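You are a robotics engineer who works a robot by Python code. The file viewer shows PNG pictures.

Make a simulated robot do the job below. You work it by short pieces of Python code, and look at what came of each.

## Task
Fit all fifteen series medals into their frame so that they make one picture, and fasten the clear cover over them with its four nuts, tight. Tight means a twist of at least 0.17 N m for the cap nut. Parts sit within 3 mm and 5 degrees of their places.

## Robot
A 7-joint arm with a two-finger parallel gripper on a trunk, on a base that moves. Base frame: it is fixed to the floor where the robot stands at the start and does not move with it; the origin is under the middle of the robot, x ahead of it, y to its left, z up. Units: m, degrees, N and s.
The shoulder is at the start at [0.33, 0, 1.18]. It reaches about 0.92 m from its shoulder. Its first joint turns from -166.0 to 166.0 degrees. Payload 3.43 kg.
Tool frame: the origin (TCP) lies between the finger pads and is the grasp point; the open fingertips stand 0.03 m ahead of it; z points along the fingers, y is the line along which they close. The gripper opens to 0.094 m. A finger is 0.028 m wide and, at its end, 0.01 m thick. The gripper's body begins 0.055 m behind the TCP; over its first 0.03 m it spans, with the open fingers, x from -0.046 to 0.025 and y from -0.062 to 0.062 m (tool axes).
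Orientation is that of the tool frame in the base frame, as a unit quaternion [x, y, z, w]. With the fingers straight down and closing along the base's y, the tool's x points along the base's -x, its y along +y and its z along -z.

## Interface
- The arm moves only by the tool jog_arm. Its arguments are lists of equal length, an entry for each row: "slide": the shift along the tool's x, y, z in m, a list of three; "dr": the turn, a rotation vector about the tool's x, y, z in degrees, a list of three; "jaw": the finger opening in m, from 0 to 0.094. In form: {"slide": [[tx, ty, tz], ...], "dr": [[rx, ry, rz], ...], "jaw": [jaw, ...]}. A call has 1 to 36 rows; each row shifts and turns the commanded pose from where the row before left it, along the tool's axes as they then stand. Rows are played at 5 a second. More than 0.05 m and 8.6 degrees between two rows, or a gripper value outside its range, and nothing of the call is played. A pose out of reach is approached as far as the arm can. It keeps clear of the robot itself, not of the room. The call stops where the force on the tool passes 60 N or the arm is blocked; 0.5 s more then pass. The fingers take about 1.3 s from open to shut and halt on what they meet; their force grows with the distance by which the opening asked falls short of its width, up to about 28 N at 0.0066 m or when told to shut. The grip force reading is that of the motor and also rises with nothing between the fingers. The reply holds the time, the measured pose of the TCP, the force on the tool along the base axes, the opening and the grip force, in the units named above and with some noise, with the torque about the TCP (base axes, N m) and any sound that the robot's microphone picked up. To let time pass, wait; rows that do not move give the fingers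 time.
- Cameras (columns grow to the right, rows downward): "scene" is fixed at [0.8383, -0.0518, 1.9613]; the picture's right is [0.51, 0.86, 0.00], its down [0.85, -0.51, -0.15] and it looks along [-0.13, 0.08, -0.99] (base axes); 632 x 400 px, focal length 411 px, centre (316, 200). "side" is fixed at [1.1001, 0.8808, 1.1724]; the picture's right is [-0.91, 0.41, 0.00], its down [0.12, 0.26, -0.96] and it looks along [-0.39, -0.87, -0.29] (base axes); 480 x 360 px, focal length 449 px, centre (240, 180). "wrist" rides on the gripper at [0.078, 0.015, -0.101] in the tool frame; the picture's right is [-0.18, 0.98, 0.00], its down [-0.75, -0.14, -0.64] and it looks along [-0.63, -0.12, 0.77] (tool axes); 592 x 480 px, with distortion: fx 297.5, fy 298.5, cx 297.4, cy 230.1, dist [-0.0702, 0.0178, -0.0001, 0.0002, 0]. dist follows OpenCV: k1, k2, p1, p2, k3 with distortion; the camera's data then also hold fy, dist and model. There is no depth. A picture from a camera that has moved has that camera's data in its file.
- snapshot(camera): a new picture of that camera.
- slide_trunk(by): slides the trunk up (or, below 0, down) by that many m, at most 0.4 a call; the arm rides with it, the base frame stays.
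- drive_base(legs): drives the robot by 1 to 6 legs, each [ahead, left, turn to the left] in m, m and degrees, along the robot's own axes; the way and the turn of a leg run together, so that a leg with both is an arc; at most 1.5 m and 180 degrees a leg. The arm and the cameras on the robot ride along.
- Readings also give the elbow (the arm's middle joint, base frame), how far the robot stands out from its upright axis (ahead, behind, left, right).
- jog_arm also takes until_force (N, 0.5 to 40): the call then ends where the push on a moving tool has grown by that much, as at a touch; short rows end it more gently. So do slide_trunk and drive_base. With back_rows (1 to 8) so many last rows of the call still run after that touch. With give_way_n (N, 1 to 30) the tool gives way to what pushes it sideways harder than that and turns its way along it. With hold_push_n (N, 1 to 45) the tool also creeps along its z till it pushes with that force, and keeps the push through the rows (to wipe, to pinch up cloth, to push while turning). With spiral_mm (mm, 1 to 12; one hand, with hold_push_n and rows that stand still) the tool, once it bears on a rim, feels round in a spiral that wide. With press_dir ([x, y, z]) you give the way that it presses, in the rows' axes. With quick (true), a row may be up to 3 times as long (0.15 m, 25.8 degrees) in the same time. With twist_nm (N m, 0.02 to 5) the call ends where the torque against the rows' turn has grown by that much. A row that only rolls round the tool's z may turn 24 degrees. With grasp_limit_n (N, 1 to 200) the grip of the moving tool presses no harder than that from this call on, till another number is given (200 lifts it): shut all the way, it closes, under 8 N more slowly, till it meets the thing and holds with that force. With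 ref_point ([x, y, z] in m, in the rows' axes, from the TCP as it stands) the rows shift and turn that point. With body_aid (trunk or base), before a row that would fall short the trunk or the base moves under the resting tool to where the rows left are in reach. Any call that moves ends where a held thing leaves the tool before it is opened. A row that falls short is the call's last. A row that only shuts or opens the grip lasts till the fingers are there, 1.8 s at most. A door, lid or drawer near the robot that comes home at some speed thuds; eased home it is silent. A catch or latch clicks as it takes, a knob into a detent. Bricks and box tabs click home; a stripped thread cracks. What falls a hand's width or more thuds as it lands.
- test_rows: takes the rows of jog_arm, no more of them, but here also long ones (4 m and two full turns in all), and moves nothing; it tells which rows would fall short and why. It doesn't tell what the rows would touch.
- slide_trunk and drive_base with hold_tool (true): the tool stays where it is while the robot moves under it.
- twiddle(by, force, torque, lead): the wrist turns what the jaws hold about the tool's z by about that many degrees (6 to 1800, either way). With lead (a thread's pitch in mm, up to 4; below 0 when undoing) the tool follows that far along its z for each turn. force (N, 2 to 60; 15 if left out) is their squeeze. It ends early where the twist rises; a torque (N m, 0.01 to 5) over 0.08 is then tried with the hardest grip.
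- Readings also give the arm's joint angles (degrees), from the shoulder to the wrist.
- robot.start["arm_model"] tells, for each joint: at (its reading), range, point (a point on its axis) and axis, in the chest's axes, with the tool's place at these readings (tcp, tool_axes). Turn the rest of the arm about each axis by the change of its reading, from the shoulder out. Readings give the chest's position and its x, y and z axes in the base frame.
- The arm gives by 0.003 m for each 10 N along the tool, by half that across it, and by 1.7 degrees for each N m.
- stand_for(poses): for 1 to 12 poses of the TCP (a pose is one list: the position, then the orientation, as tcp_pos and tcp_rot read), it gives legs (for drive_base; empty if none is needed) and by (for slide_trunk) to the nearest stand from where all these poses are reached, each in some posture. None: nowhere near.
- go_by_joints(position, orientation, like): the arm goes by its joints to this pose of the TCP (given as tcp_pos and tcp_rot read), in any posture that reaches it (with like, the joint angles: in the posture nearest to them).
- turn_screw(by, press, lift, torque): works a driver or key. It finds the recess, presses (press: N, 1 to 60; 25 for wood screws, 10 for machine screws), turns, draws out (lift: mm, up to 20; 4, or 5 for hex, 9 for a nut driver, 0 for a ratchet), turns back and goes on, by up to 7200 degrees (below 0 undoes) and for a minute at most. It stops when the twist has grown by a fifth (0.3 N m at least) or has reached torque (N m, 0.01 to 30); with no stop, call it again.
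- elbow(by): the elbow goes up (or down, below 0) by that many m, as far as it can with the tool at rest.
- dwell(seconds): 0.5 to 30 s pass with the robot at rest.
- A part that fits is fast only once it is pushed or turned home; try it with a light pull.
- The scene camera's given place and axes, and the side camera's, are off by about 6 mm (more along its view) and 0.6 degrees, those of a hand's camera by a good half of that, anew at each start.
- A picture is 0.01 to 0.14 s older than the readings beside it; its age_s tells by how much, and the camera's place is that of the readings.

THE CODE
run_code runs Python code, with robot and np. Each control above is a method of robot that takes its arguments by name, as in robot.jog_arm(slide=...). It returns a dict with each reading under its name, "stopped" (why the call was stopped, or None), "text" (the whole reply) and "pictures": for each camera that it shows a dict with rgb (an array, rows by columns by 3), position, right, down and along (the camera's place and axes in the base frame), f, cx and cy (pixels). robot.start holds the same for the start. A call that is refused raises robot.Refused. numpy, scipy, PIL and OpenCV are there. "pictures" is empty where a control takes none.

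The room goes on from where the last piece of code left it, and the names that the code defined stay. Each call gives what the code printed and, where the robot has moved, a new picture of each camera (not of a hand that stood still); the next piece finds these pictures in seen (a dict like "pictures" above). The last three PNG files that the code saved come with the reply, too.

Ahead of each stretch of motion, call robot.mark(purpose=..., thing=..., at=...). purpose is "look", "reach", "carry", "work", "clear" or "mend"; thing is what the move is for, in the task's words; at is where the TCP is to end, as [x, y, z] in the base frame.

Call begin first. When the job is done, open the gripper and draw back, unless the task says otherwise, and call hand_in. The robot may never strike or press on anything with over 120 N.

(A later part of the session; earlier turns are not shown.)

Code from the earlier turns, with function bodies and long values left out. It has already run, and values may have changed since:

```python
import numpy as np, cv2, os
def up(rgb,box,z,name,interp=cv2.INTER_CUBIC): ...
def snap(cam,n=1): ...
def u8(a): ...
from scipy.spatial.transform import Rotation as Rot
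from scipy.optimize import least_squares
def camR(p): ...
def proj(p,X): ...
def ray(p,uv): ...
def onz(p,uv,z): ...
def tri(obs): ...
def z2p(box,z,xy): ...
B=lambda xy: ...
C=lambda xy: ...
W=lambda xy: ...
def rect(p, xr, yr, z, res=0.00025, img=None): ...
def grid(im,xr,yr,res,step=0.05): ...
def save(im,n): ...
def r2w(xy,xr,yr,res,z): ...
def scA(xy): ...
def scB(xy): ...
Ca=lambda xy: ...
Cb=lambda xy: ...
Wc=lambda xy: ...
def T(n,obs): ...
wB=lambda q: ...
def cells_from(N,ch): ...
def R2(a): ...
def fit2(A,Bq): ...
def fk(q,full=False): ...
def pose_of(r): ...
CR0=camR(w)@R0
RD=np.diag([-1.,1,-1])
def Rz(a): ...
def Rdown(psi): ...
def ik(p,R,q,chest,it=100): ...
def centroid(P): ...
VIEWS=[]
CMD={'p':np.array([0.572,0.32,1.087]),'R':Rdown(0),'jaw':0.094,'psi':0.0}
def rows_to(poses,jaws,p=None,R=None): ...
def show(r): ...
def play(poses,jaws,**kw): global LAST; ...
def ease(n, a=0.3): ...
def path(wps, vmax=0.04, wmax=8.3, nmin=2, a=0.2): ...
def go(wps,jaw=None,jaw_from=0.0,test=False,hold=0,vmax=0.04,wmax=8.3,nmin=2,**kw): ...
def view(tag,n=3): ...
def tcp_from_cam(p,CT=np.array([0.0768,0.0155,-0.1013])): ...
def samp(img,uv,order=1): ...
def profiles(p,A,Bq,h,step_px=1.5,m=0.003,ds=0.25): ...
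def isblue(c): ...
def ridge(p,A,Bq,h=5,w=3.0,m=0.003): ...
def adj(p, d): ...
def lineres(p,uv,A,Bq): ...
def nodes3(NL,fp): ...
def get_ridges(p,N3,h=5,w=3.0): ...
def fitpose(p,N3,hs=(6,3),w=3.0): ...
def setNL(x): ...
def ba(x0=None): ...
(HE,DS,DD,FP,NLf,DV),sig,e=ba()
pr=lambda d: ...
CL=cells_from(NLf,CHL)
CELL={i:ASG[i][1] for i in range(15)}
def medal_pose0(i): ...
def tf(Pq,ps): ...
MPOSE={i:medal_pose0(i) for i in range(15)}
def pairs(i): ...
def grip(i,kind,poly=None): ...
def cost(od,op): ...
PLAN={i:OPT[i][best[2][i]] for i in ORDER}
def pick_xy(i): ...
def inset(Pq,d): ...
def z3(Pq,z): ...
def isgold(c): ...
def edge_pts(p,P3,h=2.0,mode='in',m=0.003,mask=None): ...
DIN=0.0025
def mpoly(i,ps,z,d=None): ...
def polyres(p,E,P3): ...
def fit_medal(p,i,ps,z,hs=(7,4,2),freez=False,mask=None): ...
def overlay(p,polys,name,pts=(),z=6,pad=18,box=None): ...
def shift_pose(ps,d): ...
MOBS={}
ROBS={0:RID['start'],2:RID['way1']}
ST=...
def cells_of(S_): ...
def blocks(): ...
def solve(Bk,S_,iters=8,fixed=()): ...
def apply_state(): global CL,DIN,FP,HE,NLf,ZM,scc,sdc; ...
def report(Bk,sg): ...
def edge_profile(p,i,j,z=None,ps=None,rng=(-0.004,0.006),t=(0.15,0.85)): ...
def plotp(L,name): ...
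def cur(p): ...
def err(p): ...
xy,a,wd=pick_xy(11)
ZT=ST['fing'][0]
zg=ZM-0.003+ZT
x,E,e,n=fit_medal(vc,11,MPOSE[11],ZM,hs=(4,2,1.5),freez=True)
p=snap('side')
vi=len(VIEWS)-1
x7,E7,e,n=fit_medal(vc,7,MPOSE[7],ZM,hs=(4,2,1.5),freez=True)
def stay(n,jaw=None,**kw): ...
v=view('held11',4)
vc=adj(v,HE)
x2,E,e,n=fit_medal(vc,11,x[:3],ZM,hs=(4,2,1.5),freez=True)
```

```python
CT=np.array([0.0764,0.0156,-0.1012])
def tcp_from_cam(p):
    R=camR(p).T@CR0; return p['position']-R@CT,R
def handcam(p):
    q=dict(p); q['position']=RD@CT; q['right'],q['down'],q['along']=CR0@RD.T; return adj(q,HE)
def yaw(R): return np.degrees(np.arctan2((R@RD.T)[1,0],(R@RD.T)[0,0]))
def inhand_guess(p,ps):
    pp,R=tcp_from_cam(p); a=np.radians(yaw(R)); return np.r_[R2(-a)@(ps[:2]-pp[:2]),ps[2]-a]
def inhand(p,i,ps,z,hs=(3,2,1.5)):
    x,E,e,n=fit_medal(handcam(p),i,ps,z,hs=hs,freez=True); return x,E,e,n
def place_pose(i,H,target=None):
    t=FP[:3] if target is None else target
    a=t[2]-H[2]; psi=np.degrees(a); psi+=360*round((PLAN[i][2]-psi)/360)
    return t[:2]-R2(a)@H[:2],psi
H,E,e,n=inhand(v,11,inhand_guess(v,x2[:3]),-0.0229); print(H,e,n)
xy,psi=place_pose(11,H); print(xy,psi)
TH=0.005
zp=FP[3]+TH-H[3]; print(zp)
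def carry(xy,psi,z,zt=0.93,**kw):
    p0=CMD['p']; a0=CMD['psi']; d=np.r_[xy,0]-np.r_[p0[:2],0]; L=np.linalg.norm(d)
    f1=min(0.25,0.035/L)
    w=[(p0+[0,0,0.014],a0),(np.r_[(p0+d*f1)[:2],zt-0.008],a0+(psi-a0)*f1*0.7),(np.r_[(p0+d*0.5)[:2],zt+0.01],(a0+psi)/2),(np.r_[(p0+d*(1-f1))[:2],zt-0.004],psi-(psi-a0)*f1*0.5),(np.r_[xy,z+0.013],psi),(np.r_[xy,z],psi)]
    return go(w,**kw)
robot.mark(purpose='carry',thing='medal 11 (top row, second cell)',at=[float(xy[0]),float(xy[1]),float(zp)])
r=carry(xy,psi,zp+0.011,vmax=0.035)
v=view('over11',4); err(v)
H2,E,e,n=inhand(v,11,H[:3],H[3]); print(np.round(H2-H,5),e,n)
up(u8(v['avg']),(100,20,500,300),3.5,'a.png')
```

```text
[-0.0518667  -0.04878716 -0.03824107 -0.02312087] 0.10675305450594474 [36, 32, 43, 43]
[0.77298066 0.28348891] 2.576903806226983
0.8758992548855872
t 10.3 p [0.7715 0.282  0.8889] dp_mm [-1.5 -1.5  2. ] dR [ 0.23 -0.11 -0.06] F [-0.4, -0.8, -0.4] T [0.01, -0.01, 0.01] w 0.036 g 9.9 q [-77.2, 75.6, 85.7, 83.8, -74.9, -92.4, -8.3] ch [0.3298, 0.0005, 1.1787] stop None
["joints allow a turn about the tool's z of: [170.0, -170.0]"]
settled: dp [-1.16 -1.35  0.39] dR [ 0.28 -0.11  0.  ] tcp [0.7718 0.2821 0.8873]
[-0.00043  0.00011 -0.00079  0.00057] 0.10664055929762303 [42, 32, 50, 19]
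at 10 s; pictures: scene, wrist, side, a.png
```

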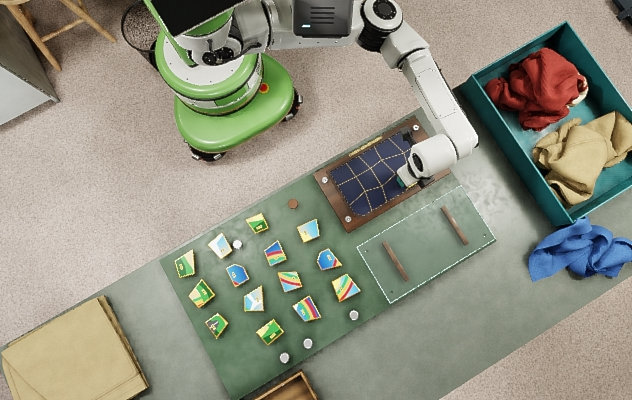

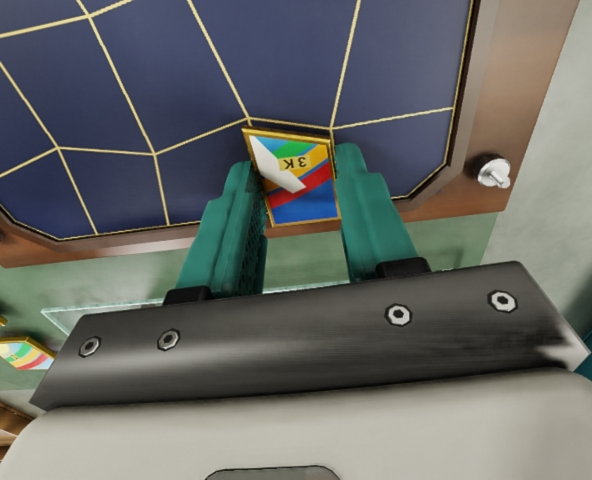

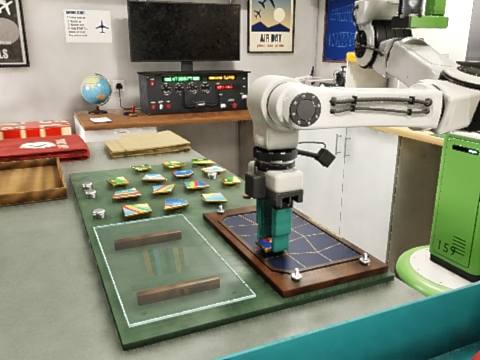

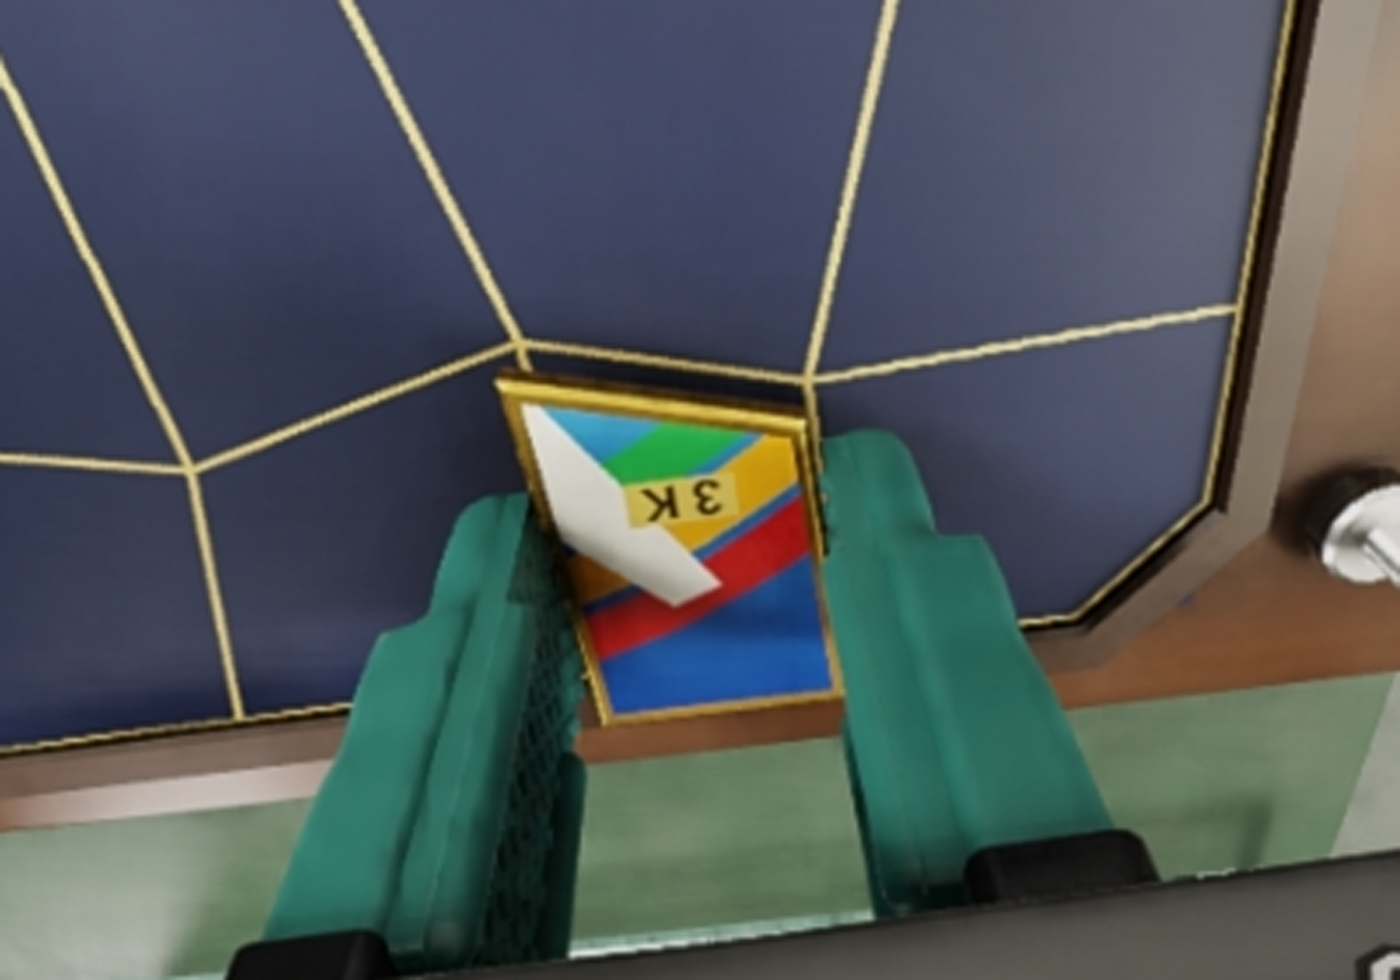

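```python
vi=len(VIEWS)-1
N3=nodes3(NLf,FP); vc=adj(v,HE)
def polymask(p,P3,grow=0):
    m=np.zeros(p['avg'].shape[:2],np.uint8); cv2.fillPoly(m,[np.round(proj(p,P3)).astype(np.int32)],1)
    return cv2.dilate(m,np.ones((2*grow+1,2*grow+1),np.uint8)) if grow else m
d,Rg,e,n=fitpose(vc,N3,(6,3),4.0); print(pr(d),e,n)
ROBS[vi]=Rg
VS=(0.0005,0.001)
Bk=blocks(); sg=solve(Bk,ST); apply_state(); report(Bk,sg)
def slip(va,vb,i,H):
    hc=handcam(va); m=polymask(hc,mpoly(i,H[:3],H[3],DIN+0.0015))
    def prep(a):
        a=a['avg']; a=a/(a.sum(2,keepdims=True)+30); g=[cv2.GaussianBlur(a[...,c],(0,0),0.8) for c in range(3)]
        return np.sqrt(sum(cv2.Sobel(x,cv2.CV_32F,1,0)**2+cv2.Sobel(x,cv2.CV_32F,0,1)**2 for x in g)).astype(np.float32)
    Wm=np.eye(2,3,dtype=np.float32)
    cc,Wm=cv2.findTransformECC(prep(va),prep(vb),Wm,cv2.MOTION_EUCLIDEAN,(3,100,1e-6),m,1)
    c=proj(hc,mpoly(i,H[:3],H[3])); return round(cc,3),np.round(c@Wm[:,:2].T+Wm[:,2]-c,2).tolist()
print(slip(VIEWS[-2],VIEWS[-1],11,H))
for p in VIEWS[-2:]:
    print(inhand(p,11,H[:3],H[3])[0])
hc=handcam(v)
plotp([('held e%d'%j,edge_profile(handcam(VIEWS[-2]),11,j,H[3],H[:3],rng=(-0.006,0.003))) for j in range(4)],'a.png')
plotp([('over e%d'%j,edge_profile(hc,11,j,H[3],H[:3],rng=(-0.006,0.003))) for j in range(4)],'b.png')
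up(u8(v['avg']),(380,90,540,220),8,'c.png')
```

```text
(array([-0.2 , -0.38, -0.11]), array([0.05, 0.05, 0.07])) 0.08000407163947076 809
he (array([-1.94,  2.08,  7.08]), array([0.06, 0.22, 0.2 ])) +- (array([0.2 , 1.33, 1.65]), array([0.09, 0.08, 0.07]))
ds (array([0.71, 2.56, 3.06]), array([-0.13,  0.19, -0.5 ])) +- (array([4.65, 4.58, 2.99]), array([0.23, 0.24, 0.09]))
dd (array([ 0.76, -1.1 , -1.4 ]), array([ 0.03,  0.1 , -0.02])) +- (array([2.53, 2.42, 2.58]), array([0.09, 0.16, 0.09]))
fp [723.41 232.67   6.68 847.74] +- [0.54 0.52 3.2  2.16]
zm [847.66] +- [2.32]
din [2.71] +- [0.09]
ch [17.36] +- [0.72]
fing [26.52  0.83 13.65] +- [2.06 0.2  0.13]
dsc [-0.09] +- [0.15]
{'v0': [-0.46, 0.2, 0.46, 0.01, -0.01, -0.03], 'v2': [0.93, -0.12, -0.5, -0.02, 0.05, -0.01], 'v3': [-0.34, 0.74, 0.63, -0.02, -0.03, 0.0], 'v4': [0.2, -0.21, -0.19, 0.0, 0.0, 0.0], 'v6': [0.14, -0.28, -0.14, 0.02, 0.01, 0.03]}
{'ridge0': 0.18, 'ridge2': 0.11, 'ridge6': 0.11, 'scene': 0.32, 'side': 0.27, 'med3_11': 0.16, 'med3_7': 0.08, 'med3_12': 0.14, 'med3_8': 0.16, 'med3_4': 0.13, 'med4_11': 0.17, 'med4_7': 0.11, 'fing': 0.25}
(0.916, [[0.13, -0.08], [0.14, -0.02], [0.06, -0.0], [0.07, -0.07]])
[-0.05203896 -0.04869016 -0.03878894 -0.02305056]
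[-0.05247049 -0.04857264 -0.03940279 -0.02245844]
at 10 s; pictures: a.png, b.png, c.png
```

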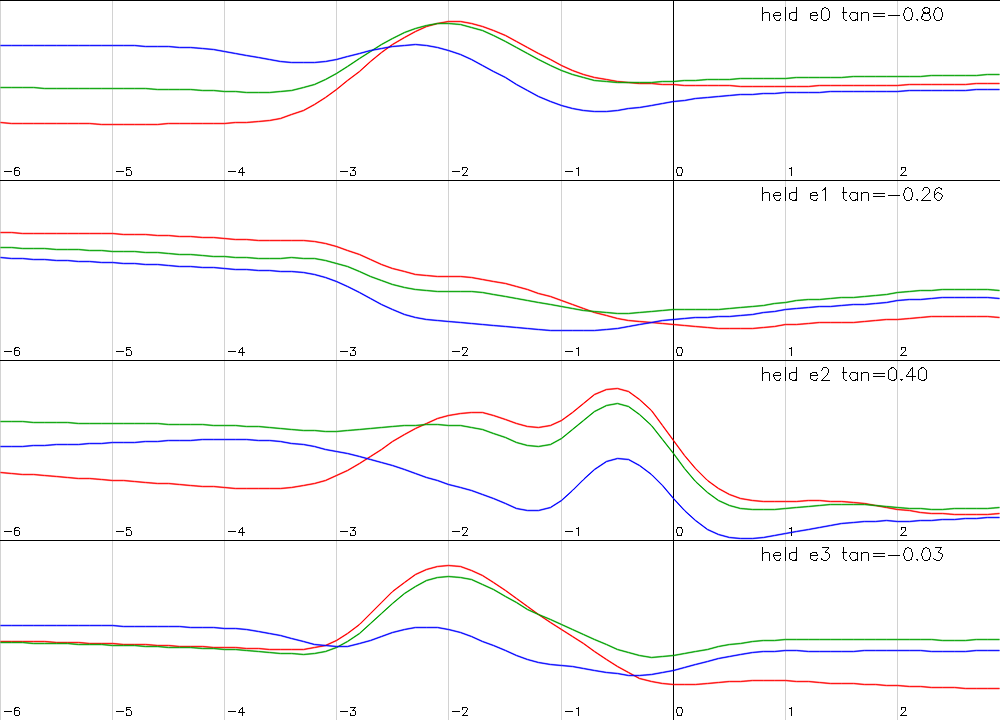

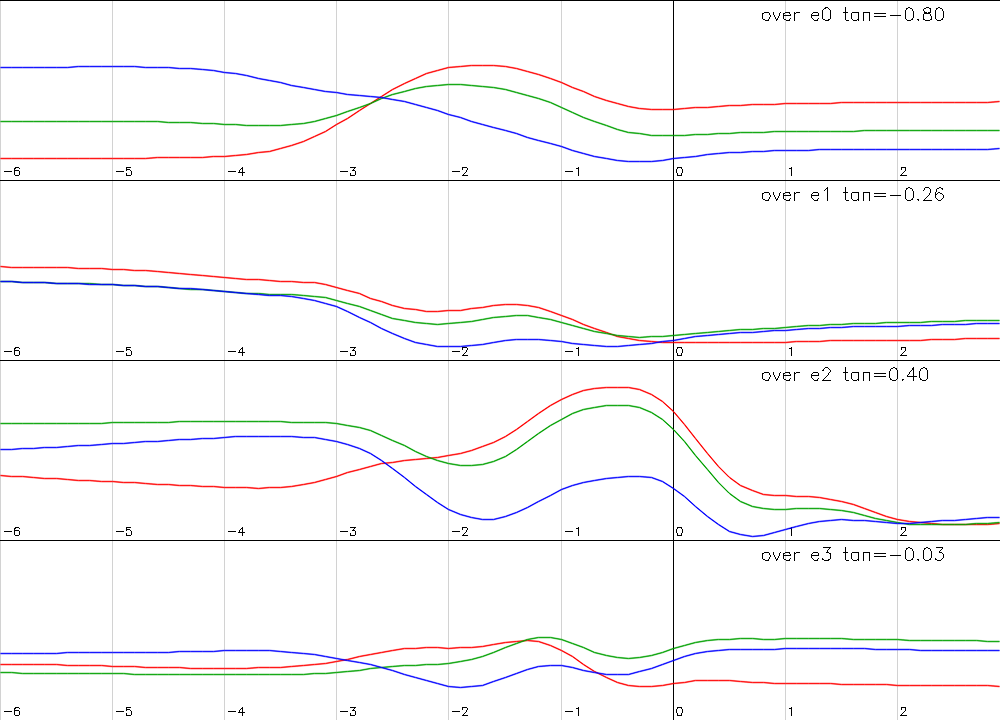

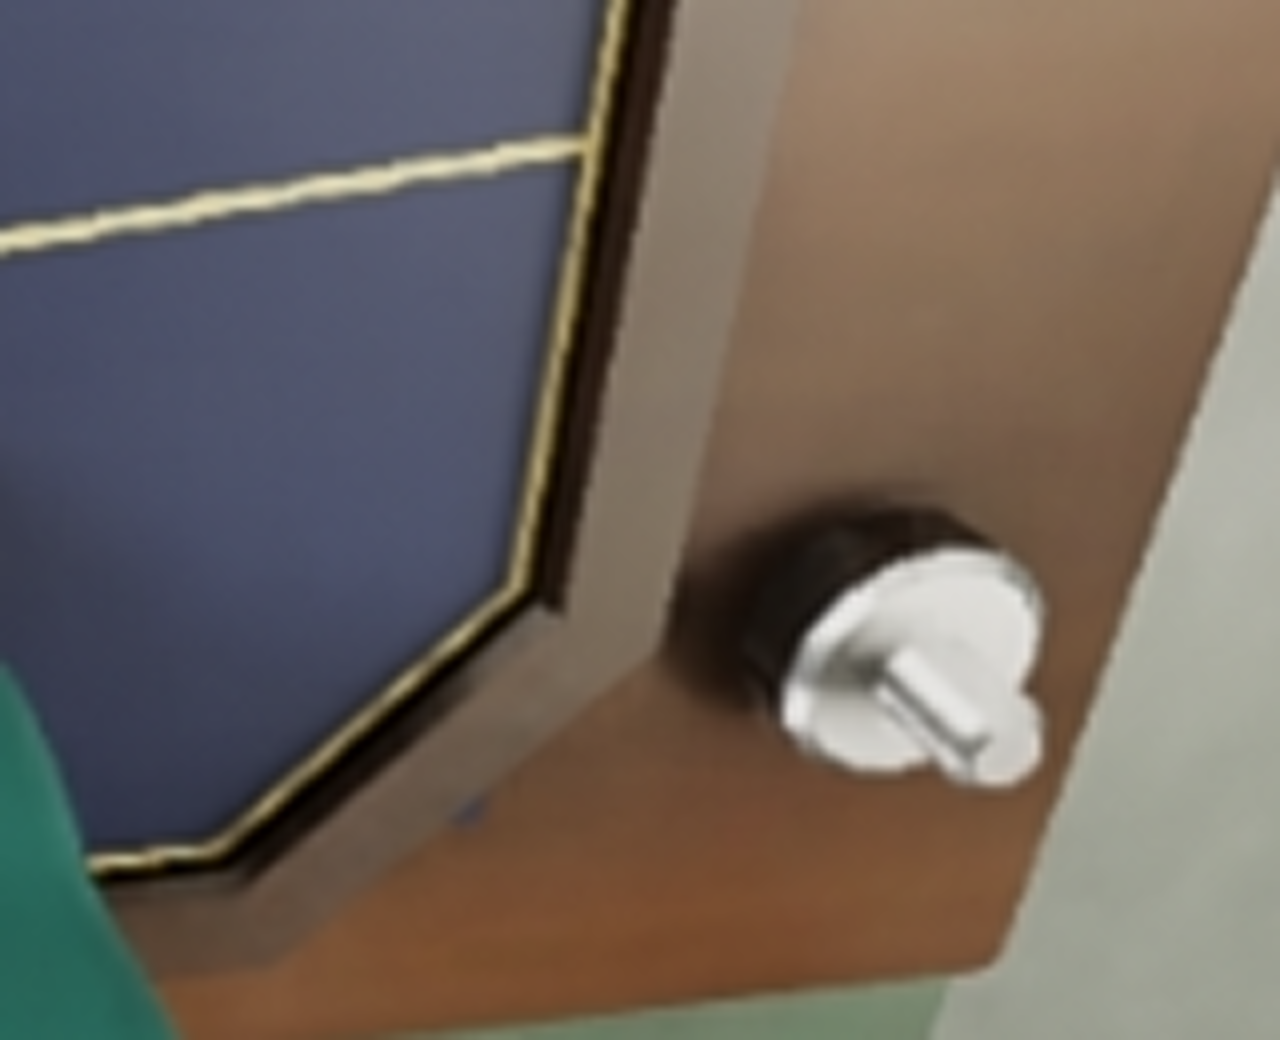

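```python
def vcam(k): return adj(adj(VIEWS[k],ST['v%d'%k]),HE)
inv={b:a for a,b in CELL.items()}
def cprof(p,cell,j,t=(0.15,0.85),rng=(-0.005,0.012)): return edge_profile(p,inv[cell],j,FP[3],FP[:3],rng=rng,t=t)
p6=vcam(6); p2=vcam(2)
plotp([('v6 left 1,0',cprof(p6,(1,0),3,t=(0.5,0.9))),('v6 left 0,0',cprof(p6,(0,0),4)),('v6 ch 0,0',cprof(p6,(0,0),0)),('v6 top 0,3',cprof(p6,(0,3),0)),('v6 top 0,2',cprof(p6,(0,2),0,t=(0.7,0.9))),('v6 ch 0,4',cprof(p6,(0,4),1))],'a.png')
plotp([('v2 left 2,0',cprof(p2,(2,0),3)),('v2 bot 2,0',cprof(p2,(2,0),2)),('v2 bot 2,2',cprof(p2,(2,2),2)),('v2 right 0,4',cprof(p2,(0,4),2)),('v2 top 0,3',cprof(p2,(0,3),0)),('v2 ch 0,4',cprof(p2,(0,4),1))],'b.png')
```

```text
at 10 s; pictures: a.png, b.png
```

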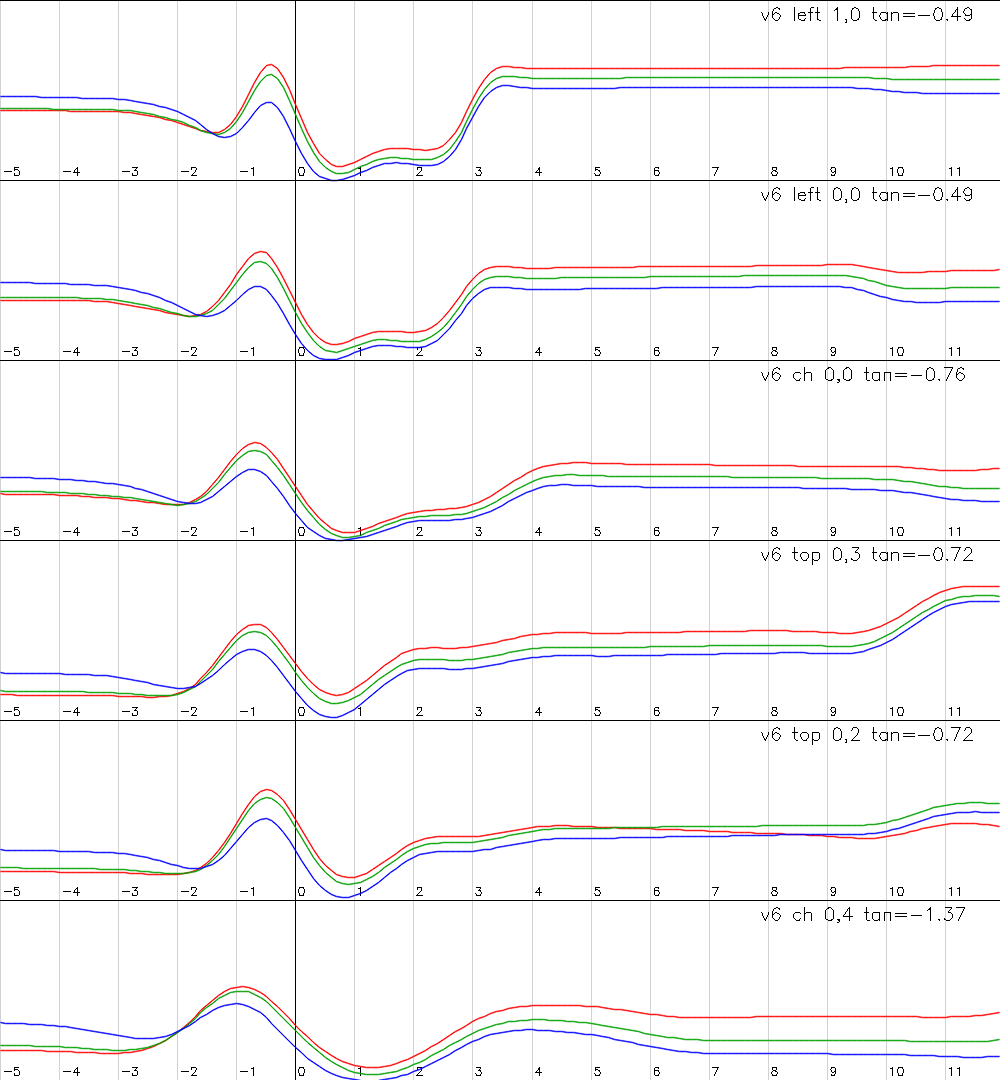

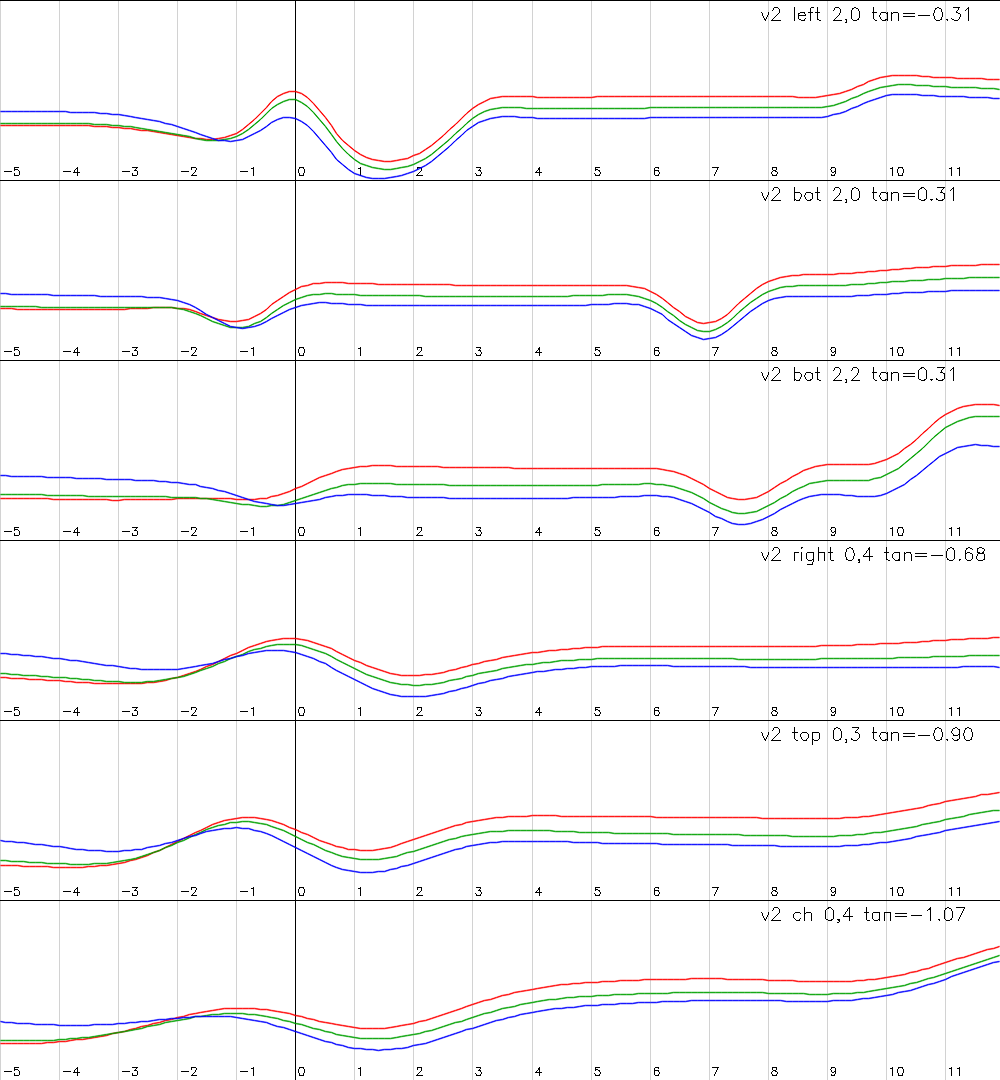

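```python
def outline(S_=None,d=0.0):
    c=(ST if S_ is None else S_)['ch'][0]
    return inset(np.array([[0.075-c,0.125],[0.075,0.125-c],[0.075,-0.125+c],[0.075-c,-0.125],[-0.075,-0.125],[-0.075,0.125]]),d)
def border_pts(p,fp_=None,h=3,w=3):
    fp_=FP if fp_ is None else fp_
    P3=z3(tf(outline(None,0.0003),fp_[:3]),fp_[3]); out={}; cuv=proj(p,P3.mean(0))[0]
    for j in range(6):
        A,Bq=P3[j],P3[(j+1)%6]; e=Bq-A; n=np.array([-e[1],e[0],0]); n/=np.linalg.norm(n)
        if (A-P3.mean(0))@n<0: n=-n
        if (p['position']-A)@n/(p['position'][2]-A[2])>0.1: out[j]=np.zeros((0,2)); continue
        uv,nr,o,Pp,ok,t=profiles(p,A,Bq,h+w+1)
        X=A+e*t[:,None]; sg_=np.sign(((proj(p,X+n*0.001)-uv)*nr).sum(1)); pts=[]
        for k in np.where(ok)[0]:
            Q=Pp[k] if sg_[k]>0 else Pp[k,::-1]; I=Q[:,0]+Q[:,1]-Q[:,2]*0.5; j_=np.argmax(np.where(np.abs(o)<=h,I,-1)); nw=int(w*4)
            if not isblue(Q[j_-nw-2]) or I[j_]-I[j_-nw]<30 or I[j_]-I[j_:j_+nw].min()<50: continue
            base=max(I[j_-nw:j_].min(),I[j_:j_+nw].min()); J=np.maximum(I[j_-6:j_+7]-(base+I[j_])/2,0)
            pts.append(uv[k]+sg_[k]*nr[k]*(J*o[j_-6:j_+7]).sum()/J.sum())
        out[j]=np.array(pts).reshape(-1,2)
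    return out
BOBS={k:border_pts(vcam(k),h=2.5,w=3 if k==6 else 2) for k in (0,2,6)}
print({k:[len(u) for u in E.values()] for k,E in BOBS.items()})
ST['bo']=np.array([0.0003])
_blocks=blocks
def blocks():
    Bk=_blocks()
    for k,E in BOBS.items():
        def f(S_,k=k,E=E):
            p=adj(adj(VIEWS[k],S_['v%d'%k]),S_['he']); return polyres(p,E,z3(tf(outline(S_,S_['bo'][0]),S_['fp'][:3]),S_['fp'][3]))/0.6
        Bk.append((f,['v%d'%k,'he','fp','ch','bo'],'bord%d'%k))
    return Bk
Bk=blocks(); sg=solve(Bk,ST); apply_state(); report(Bk,sg); print(ST['bo'],sg['bo'],np.round(sg['nl']*1000,2))
print(np.round(NLf*1000,1))
H,E,e,n=inhand(VIEWS[5],11,H[:3],H[3]); H2,E,e2,n=inhand(VIEWS[6],11,H[:3],H[3]); print(H,e,H2,e2)
```

```text
{0: [9, 25, 0, 0, 0, 48], 2: [17, 37, 0, 30, 0, 58], 6: [32, 105, 30, 23, 0, 197]}
he (array([-2.  ,  1.97,  7.11]), array([0.03, 0.24, 0.22])) +- (array([0.17, 1.33, 1.65]), array([0.07, 0.07, 0.07]))
ds (array([0.65, 2.81, 2.65]), array([-0.13,  0.19, -0.49])) +- (array([4.63, 4.55, 2.87]), array([0.23, 0.24, 0.09]))
dd (array([ 0.45, -0.95, -2.  ]), array([ 0.03,  0.11, -0.01])) +- (array([2.51, 2.39, 2.45]), array([0.09, 0.16, 0.09]))
fp [723.4  232.63   1.59 847.52] +- [0.43 0.38 1.65 2.12]
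zm [847.59] +- [2.26]
din [2.73] +- [0.09]
ch [17.9] +- [0.12]
fing [26.58  0.84 13.65] +- [2.06 0.19 0.13]
dsc [-0.12] +- [0.15]
{'v0': [-0.45, 0.11, 0.44, 0.01, -0.02, -0.03], 'v2': [0.91, -0.17, -0.57, -0.02, 0.05, -0.0], 'v3': [-0.31, 0.75, 0.65, -0.03, -0.03, 0.0], 'v4': [0.24, -0.18, -0.16, -0.0, -0.0, -0.0], 'v6': [0.16, -0.18, -0.09, 0.03, 0.02, 0.04]}
{'ridge0': 0.17, 'ridge2': 0.11, 'ridge6': 0.11, 'scene': 0.31, 'side': 0.28, 'med3_11': 0.18, 'med3_7': 0.09, 'med3_12': 0.13, 'med3_8': 0.15, 'med3_4': 0.13, 'med4_11': 0.17, 'med4_7': 0.1, 'fing': 0.25, 'bord0': 0.23, 'bord2': 0.08, 'bord6': 0.1}
[0.00016187] [0.00012385] [0.16 0.2  0.12 0.14 0.12 0.09 0.1  0.09 0.1  0.09 0.1  0.11 0.13 0.16
 0.17 0.12 0.1  0.13 0.12 0.08 0.14 0.11 0.17 0.26 0.16 0.18 0.2  0.23]
[[[  75.   125. ]
  [  75.    70.9]
  [  75.    33.2]
  [  75.   -32. ]
  [  75.   -79.8]
  [  75.  -125. ]]

 [[  28.8  125. ]
  [  31.3   67.8]
  [  20.5   30.7]
  [  30.7  -20.1]
  [  18.9  -67.4]
  [  31.3 -125. ]]

 [[ -20.9  125. ]
  [ -18.3   82.6]
  [ -32.8   17.8]
  [ -28.1  -20.8]
  [ -28.3  -68.1]
  [ -32.3 -125. ]]

 [[ -75.   125. ]
  [ -75.    68.6]
  [ -75.    20.3]
  [ -75.   -31.5]
  [ -75.   -71.1]
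  [ -75.  -125. ]]]
[-0.05218503 -0.0488136  -0.04269894 -0.02316355] 0.09552432902106399 [-0.05263494 -0.04868914 -0.04374817 -0.02258015] 0.09226673210263746
at 10 s; pictures: none, as the robot has not moved
```

```python
PLACED={}   # medal -> world pose
def wrap(a): return (a+np.pi)%(2*np.pi)-np.pi
def handmask(p,i=None,H=None):
    hc=handcam(p); m=np.zeros(p['avg'].shape[:2],np.uint8)
    w_=p['r']['gripper_width']/2
    for sgn in(1,-1):
        Q=np.array([[x,sgn*y,z] for x in(-0.015,0.015) for y,z in [(w_,-0.027),(w_+0.011,-0.027),(w_+0.017,-0.002),(w_-0.003,-0.004),(w_-0.003,0.055),(w_+0.018,0.055)]])
        cv2.fillConvexPoly(m,cv2.convexHull(np.round(proj(hc,Q)).astype(np.int32)),1)
    cv2.fillPoly(m,[np.array([[0,420],[70,310],[515,255],[592,350],[592,480],[0,480]])],1)
    if H is not None:
        Q=np.vstack([mpoly(i,H[:3],H[3],0),mpoly(i,H[:3],H[3]-TH,0)]); cv2.fillConvexPoly(m,cv2.convexHull(np.round(proj(hc,Q)).astype(np.int32)),1)
    return cv2.dilate(m,np.ones((5,5),np.uint8))
def unmask(u,m):
    if len(u)==0: return u
    return u[m[np.clip(np.round(u[:,1]).astype(int),0,479),np.clip(np.round(u[:,0]).astype(int),0,591)]==0]
def localize(p,i=None,H=None,skip=(),hs=(5,2.5)):
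    d=np.zeros(6); N3=nodes3(NLf,FP); m=handmask(p,i,H); base=adj(p,HE); B3=z3(tf(outline(None,ST['bo'][0]),FP[:3]),FP[3])
    ms=m.copy()
    for h in hs:
        c=adj(base,d); ms=m.copy()
        for k,ps in PLACED.items():
            Q=np.vstack([mpoly(k,ps,FP[3]+TH,0),mpoly(k,ps,FP[3],0)])
            if ((Q-c['position'])@camR(c)[2]>0.03).all(): cv2.fillConvexPoly(ms,cv2.convexHull(np.round(proj(c,Q)).astype(np.int32)),1)
        ms=cv2.dilate(ms,np.ones((5,5),np.uint8))
        Rg={sg:unmask(u,ms) for sg,u in get_ridges(c,N3,h,4.0).items()}
        Bo={j:unmask(u,ms) for j,u in border_pts(c,h=h).items()}
        Ms={k:edge_pts(c,mpoly(k,ps,FP[3]+TH),min(h,3),mask=m) for k,ps in PLACED.items() if k not in skip}
        Ms={k:E for k,E in Ms.items() if sum(len(u) for u in E.values())>15}; ks=list(Ms)
        def f(x):
            c=adj(base,x[:6]); L=[lineres(c,u,N3[sg[0]],N3[sg[1]])/0.4 for sg,u in Rg.items() if len(u)]+[polyres(c,Bo,B3)/0.6]
            for a,k in enumerate(ks):
                dx=x[6+3*a:9+3*a]; L+=[polyres(c,Ms[k],mpoly(k,nudge(k,PLACED[k],dx),FP[3]+TH))/0.9]
            L=np.concatenate(L); L=np.sign(L)*np.sqrt(np.log1p(L**2))
            return np.r_[L,x[:3]/0.0006,x[3:6]/0.001,x[6:]/np.tile([0.00015,0.00015,0.004],len(ks))]
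        sol=least_squares(f,np.r_[d,np.zeros(3*len(ks))],x_scale=1e-3); d=sol.x[:6]
    info=dict(d=d,nr=sum(len(u) for u in Rg.values()),nb=sum(len(u) for u in Bo.values()),Rg=Rg,Bo=Bo,Ms=Ms,dm={k:sol.x[6+3*a:9+3*a] for a,k in enumerate(ks)},med=np.median(np.abs(sol.fun)))
    return adj(base,d),info
def nudge(k,ps,dx):
    c=centroid(CL[CELL[k]]); cw=tf(c,ps)+dx[:2]; a=ps[2]+dx[2]; return np.r_[cw-R2(a)@c,a]
def offs(k,ps):
    c=centroid(CL[CELL[k]]); return np.r_[tf(c,ps)-tf(c,FP[:3]),wrap(ps[2]-FP[2])]
def fo(o): return '(%.2f, %.2f) mm %.2f deg'%(o[0]*1000,o[1]*1000,np.degrees(o[2]))
def held_world(c,i,H):
    hc=handcam(c); P3=mpoly(i,H[:3],H[3],0)
    Wd=((P3-hc['position'])@camR(hc).T)@camR(c)+c['position']
    th,t,e=fit2(CL[CELL[i]],Wd[:,:2]); return np.r_[t,th],Wd
def assess(p,i,H,name=None):
    c,info=localize(p,i,H); ps,Wd=held_world(c,i,H); o=offs(i,ps)
    print('loc',pr(info['d']),info['nr'],info['nb'],{k:fo(d) for k,d in info['dm'].items()},round(info['med'],2)); print(' held medal off',fo(o),'bottom above floor',np.round((Wd[:,2]-TH-FP[3])*1000,2))
    if name: overlay(c,[Wd,mpoly(i,FP[:3],FP[3],0)]+[mpoly(k,q,FP[3]+TH) for k,q in PLACED.items() if abs(CELL[k][0]-CELL[i][0])+abs(CELL[k][1]-CELL[i][1])<=1],name,box=(170,70,430,270),z=5)
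    return c,ps,o,Wd[:,2].mean()-TH-FP[3]
H=(H+H2)/2
c,ps,o,hgt=assess(v,11,H,'a.png')
def correct(i,o,dz,gain=1.0,aim=np.zeros(3)):
    o=o-aim; cw=tf(centroid(CL[CELL[i]]),FP[:3]); arm=CMD['p'][:2]-cw
    dxy=-o[:2]*gain+(R2(-o[2])@arm-arm)
    return CMD['p']+np.r_[dxy,dz],CMD['psi']-np.degrees(o[2])
p1,a1=correct(11,o,0.005-hgt); print(p1,a1)
r=go([(p1,a1)],vmax=0.003)
v=view('low11',4); err(v); c,ps,o,hgt=assess(v,11,H,'b.png')
```

```text
loc (array([ 0.17, -0.19, -0.09]), array([0.02, 0.02, 0.04])) 799 362 {} 0.1
 held medal off (-1.93, -1.15) mm -0.00 deg bottom above floor [11.97 11.76 11.66 11.88]
[0.77490906 0.28464088 0.88008131] 2.57795059844831
t 11.3 p [0.7735 0.2832 0.8804] dp_mm [-1.4 -1.4  0.3] dR [ 0.23 -0.11 -0.06] F [-0.3, -0.4, -0.9] T [0.02, -0.04, -0.01] w 0.036 g 9.6 q [-77.0, 74.9, 86.0, 83.0, -74.3, -91.9, -7.8] ch [0.3298, 0.0005, 1.1787] stop None
["joints allow a turn about the tool's z of: [180.0, -170.0]"]
settled: dp [-1.38 -2.63 -0.59] dR [ 0.19 -0.17  0.01] tcp [0.7735 0.282  0.8795]
loc (array([ 1.06, -0.43, -0.31]), array([0.06, 0.03, 0.07])) 768 383 {} 0.09
 held medal off (-0.46, -0.35) mm -0.01 deg bottom above floor [4.13 3.96 3.83 4.03]
at 11 s; pictures: scene, wrist, side, a.png, b.png
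```

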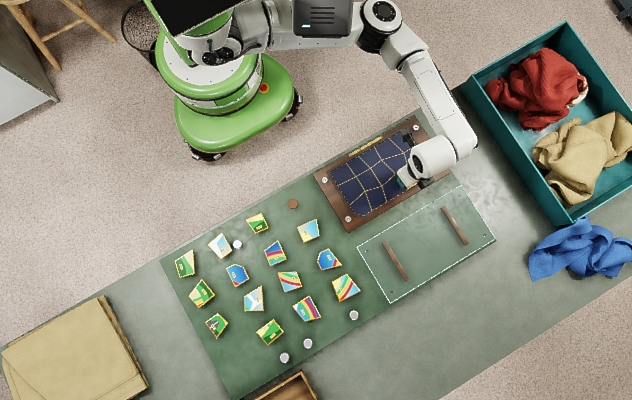

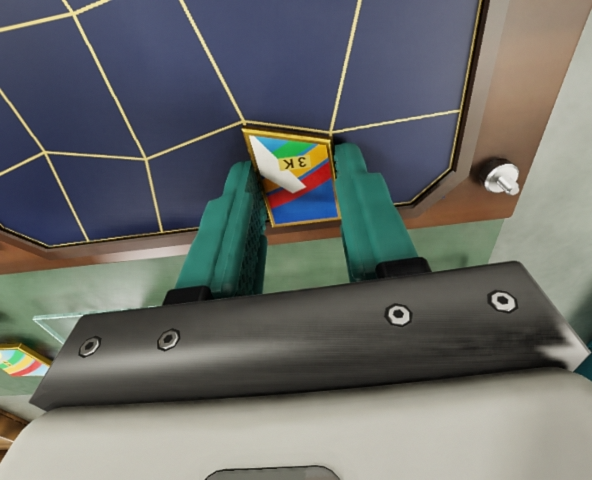

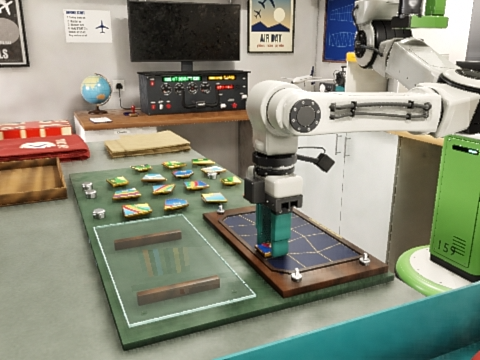

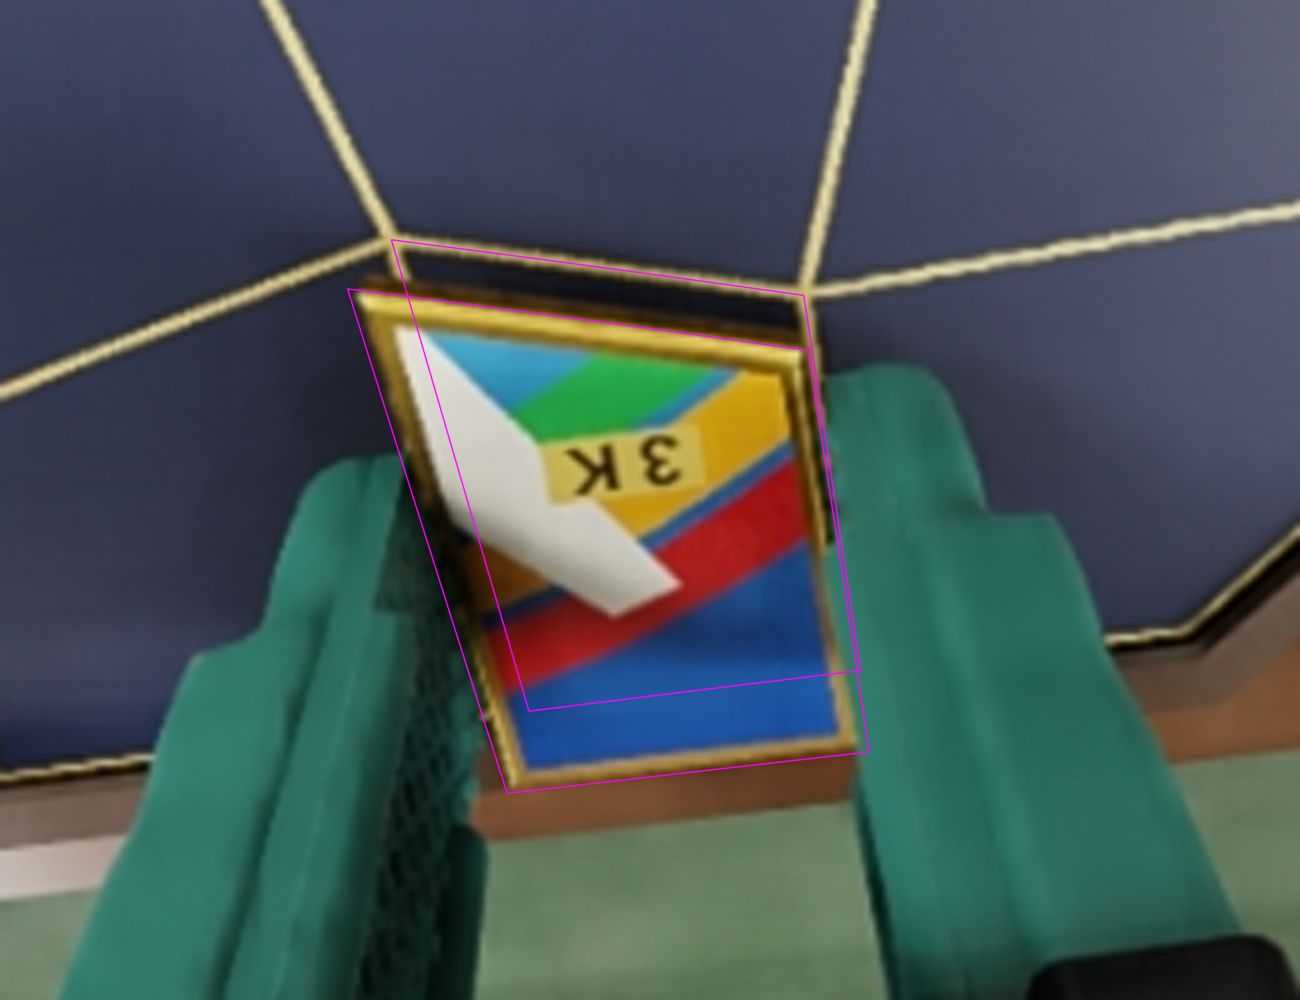

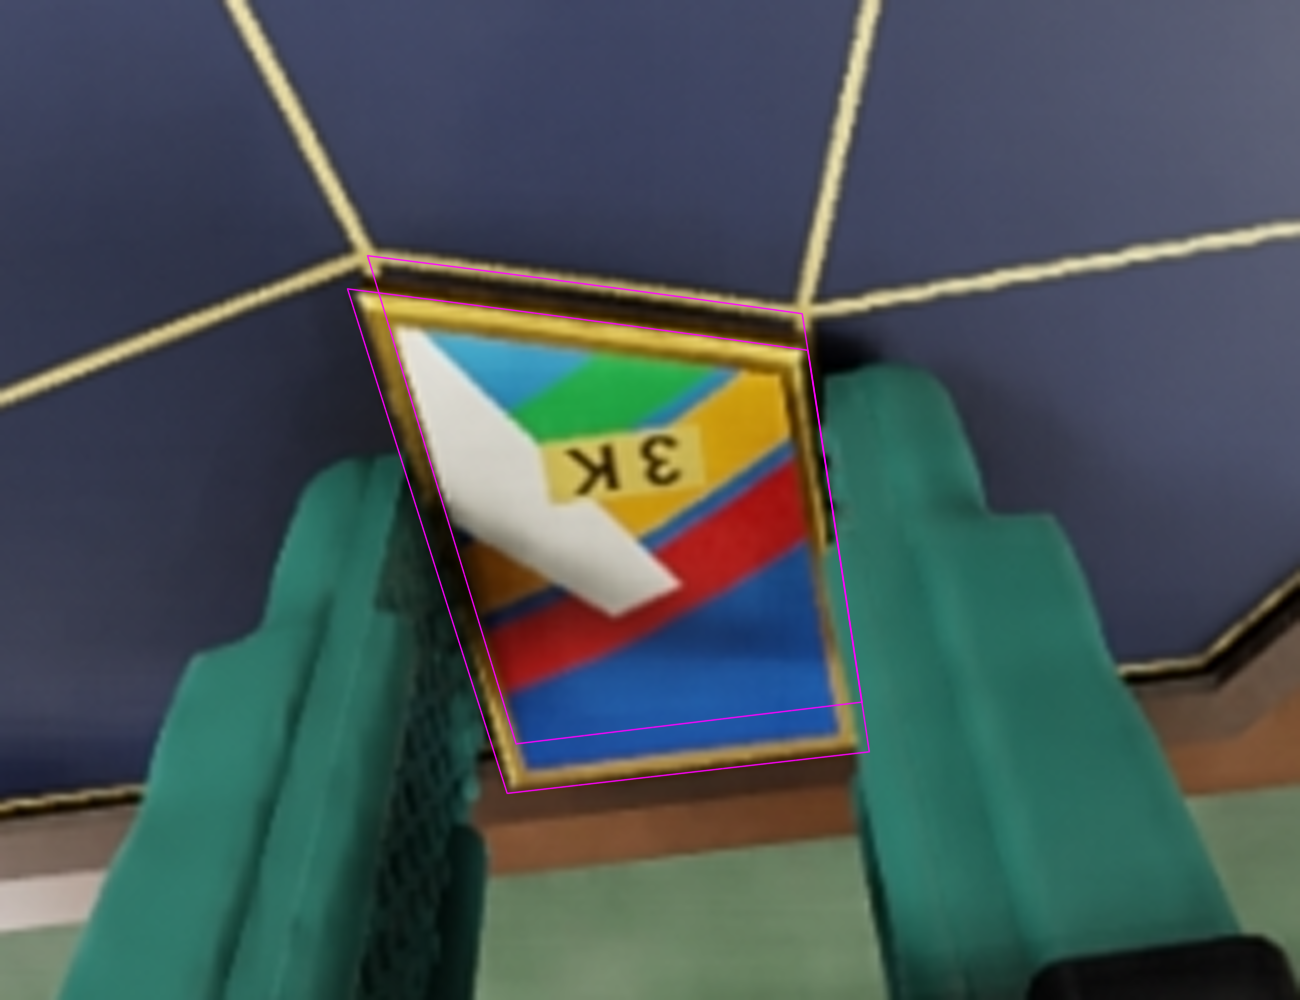

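```python
p1,a1=correct(11,o,-0.001)
pz=[p1+[0,0,-0.0008*k] for k in range(8)]
pc=CMD['p'].copy()
r=play([(q,Rdown(a1)) for q in pz],[0.0]*8,until_force=2.5); CMD['psi']=a1
print(r['text'])
v=view('down11',4); err(v); print(slip(VIEWS[-2],v,11,H)); c,ps,o,hgt=assess(v,11,H,'b.png')
```

```text
t 12.7 p [0.7749 0.285  0.878 ] dp_mm [-0.5  0.   4.5] dR [ 0.23 -0.11 -0.07] F [-1.2, 0.5, -0.5] T [-0.01, 0.03, 0.03] w 0.036 g 10.7 q [-76.8, 74.7, 86.1, 82.5, -74.2, -91.7, -7.5] ch [0.3298, 0.0005, 1.1787] stop stopped in row 4: the force on the tool changed by as much as was asked; the commanded pose now lies on the row's line, as far along as the tool got
["joints allow a turn about the tool's z of: [180.0, -170.0]", "stopped in row 4: the force on the tool changed by as much as was asked; the commanded pose now lies on the row's line, as far along as the tool got"]
t: 12.7
tcp_pos: [0.7749, 0.285, 0.878]
tcp_rot: [-0.022, 1.0, 0.002, 0.001]
force: [-1.2, 0.5, -0.5]
wrist_torque: [-0.01, 0.03, 0.03]
gripper_width: 0.036
grasp_force: 10.7
joint angles: [-76.8, 74.7, 86.1, 82.5, -74.2, -91.7, -7.5]
elbow: [0.4462, 0.3392, 1.0867]
joints allow a turn about the tool's z of: [180.0, -170.0]
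trunk travel left (down, up): [-0.374, 0.236]
robot x, y, heading: [-0.0021, -0.0002, -0.0]
stands out: [0.821, 0.45, 0.428, 0.29]
chest position: [0.3298, 0.0005, 1.1787]
chest axes: [[1.0, 0.0, -0.0002], [0.0, 1.0, -0.0001], [0.0002, 0.0001, 1.0]]
stopped in row 4: the force on the tool changed by as much as was asked; the commanded pose now lies on the row's line, as far along as the tool got
settled: dp [-0.88 -1.   -1.1 ] dR [-0.01  0.    0.1 ] tcp [0.774  0.284  0.8769]
(1.0, [[-0.0, 0.01], [-0.0, 0.0], [0.01, -0.0], [0.01, 0.01]])
loc (array([ 0.2 ,  0.25, -0.09]), array([ 0.04, -0.01,  0.06])) 754 398 {} 0.09
 held medal off (0.57, 0.60) mm -0.00 deg bottom above floor [1.81 1.65 1.57 1.75]
at 13 s; pictures: scene, wrist, side, b.png
```

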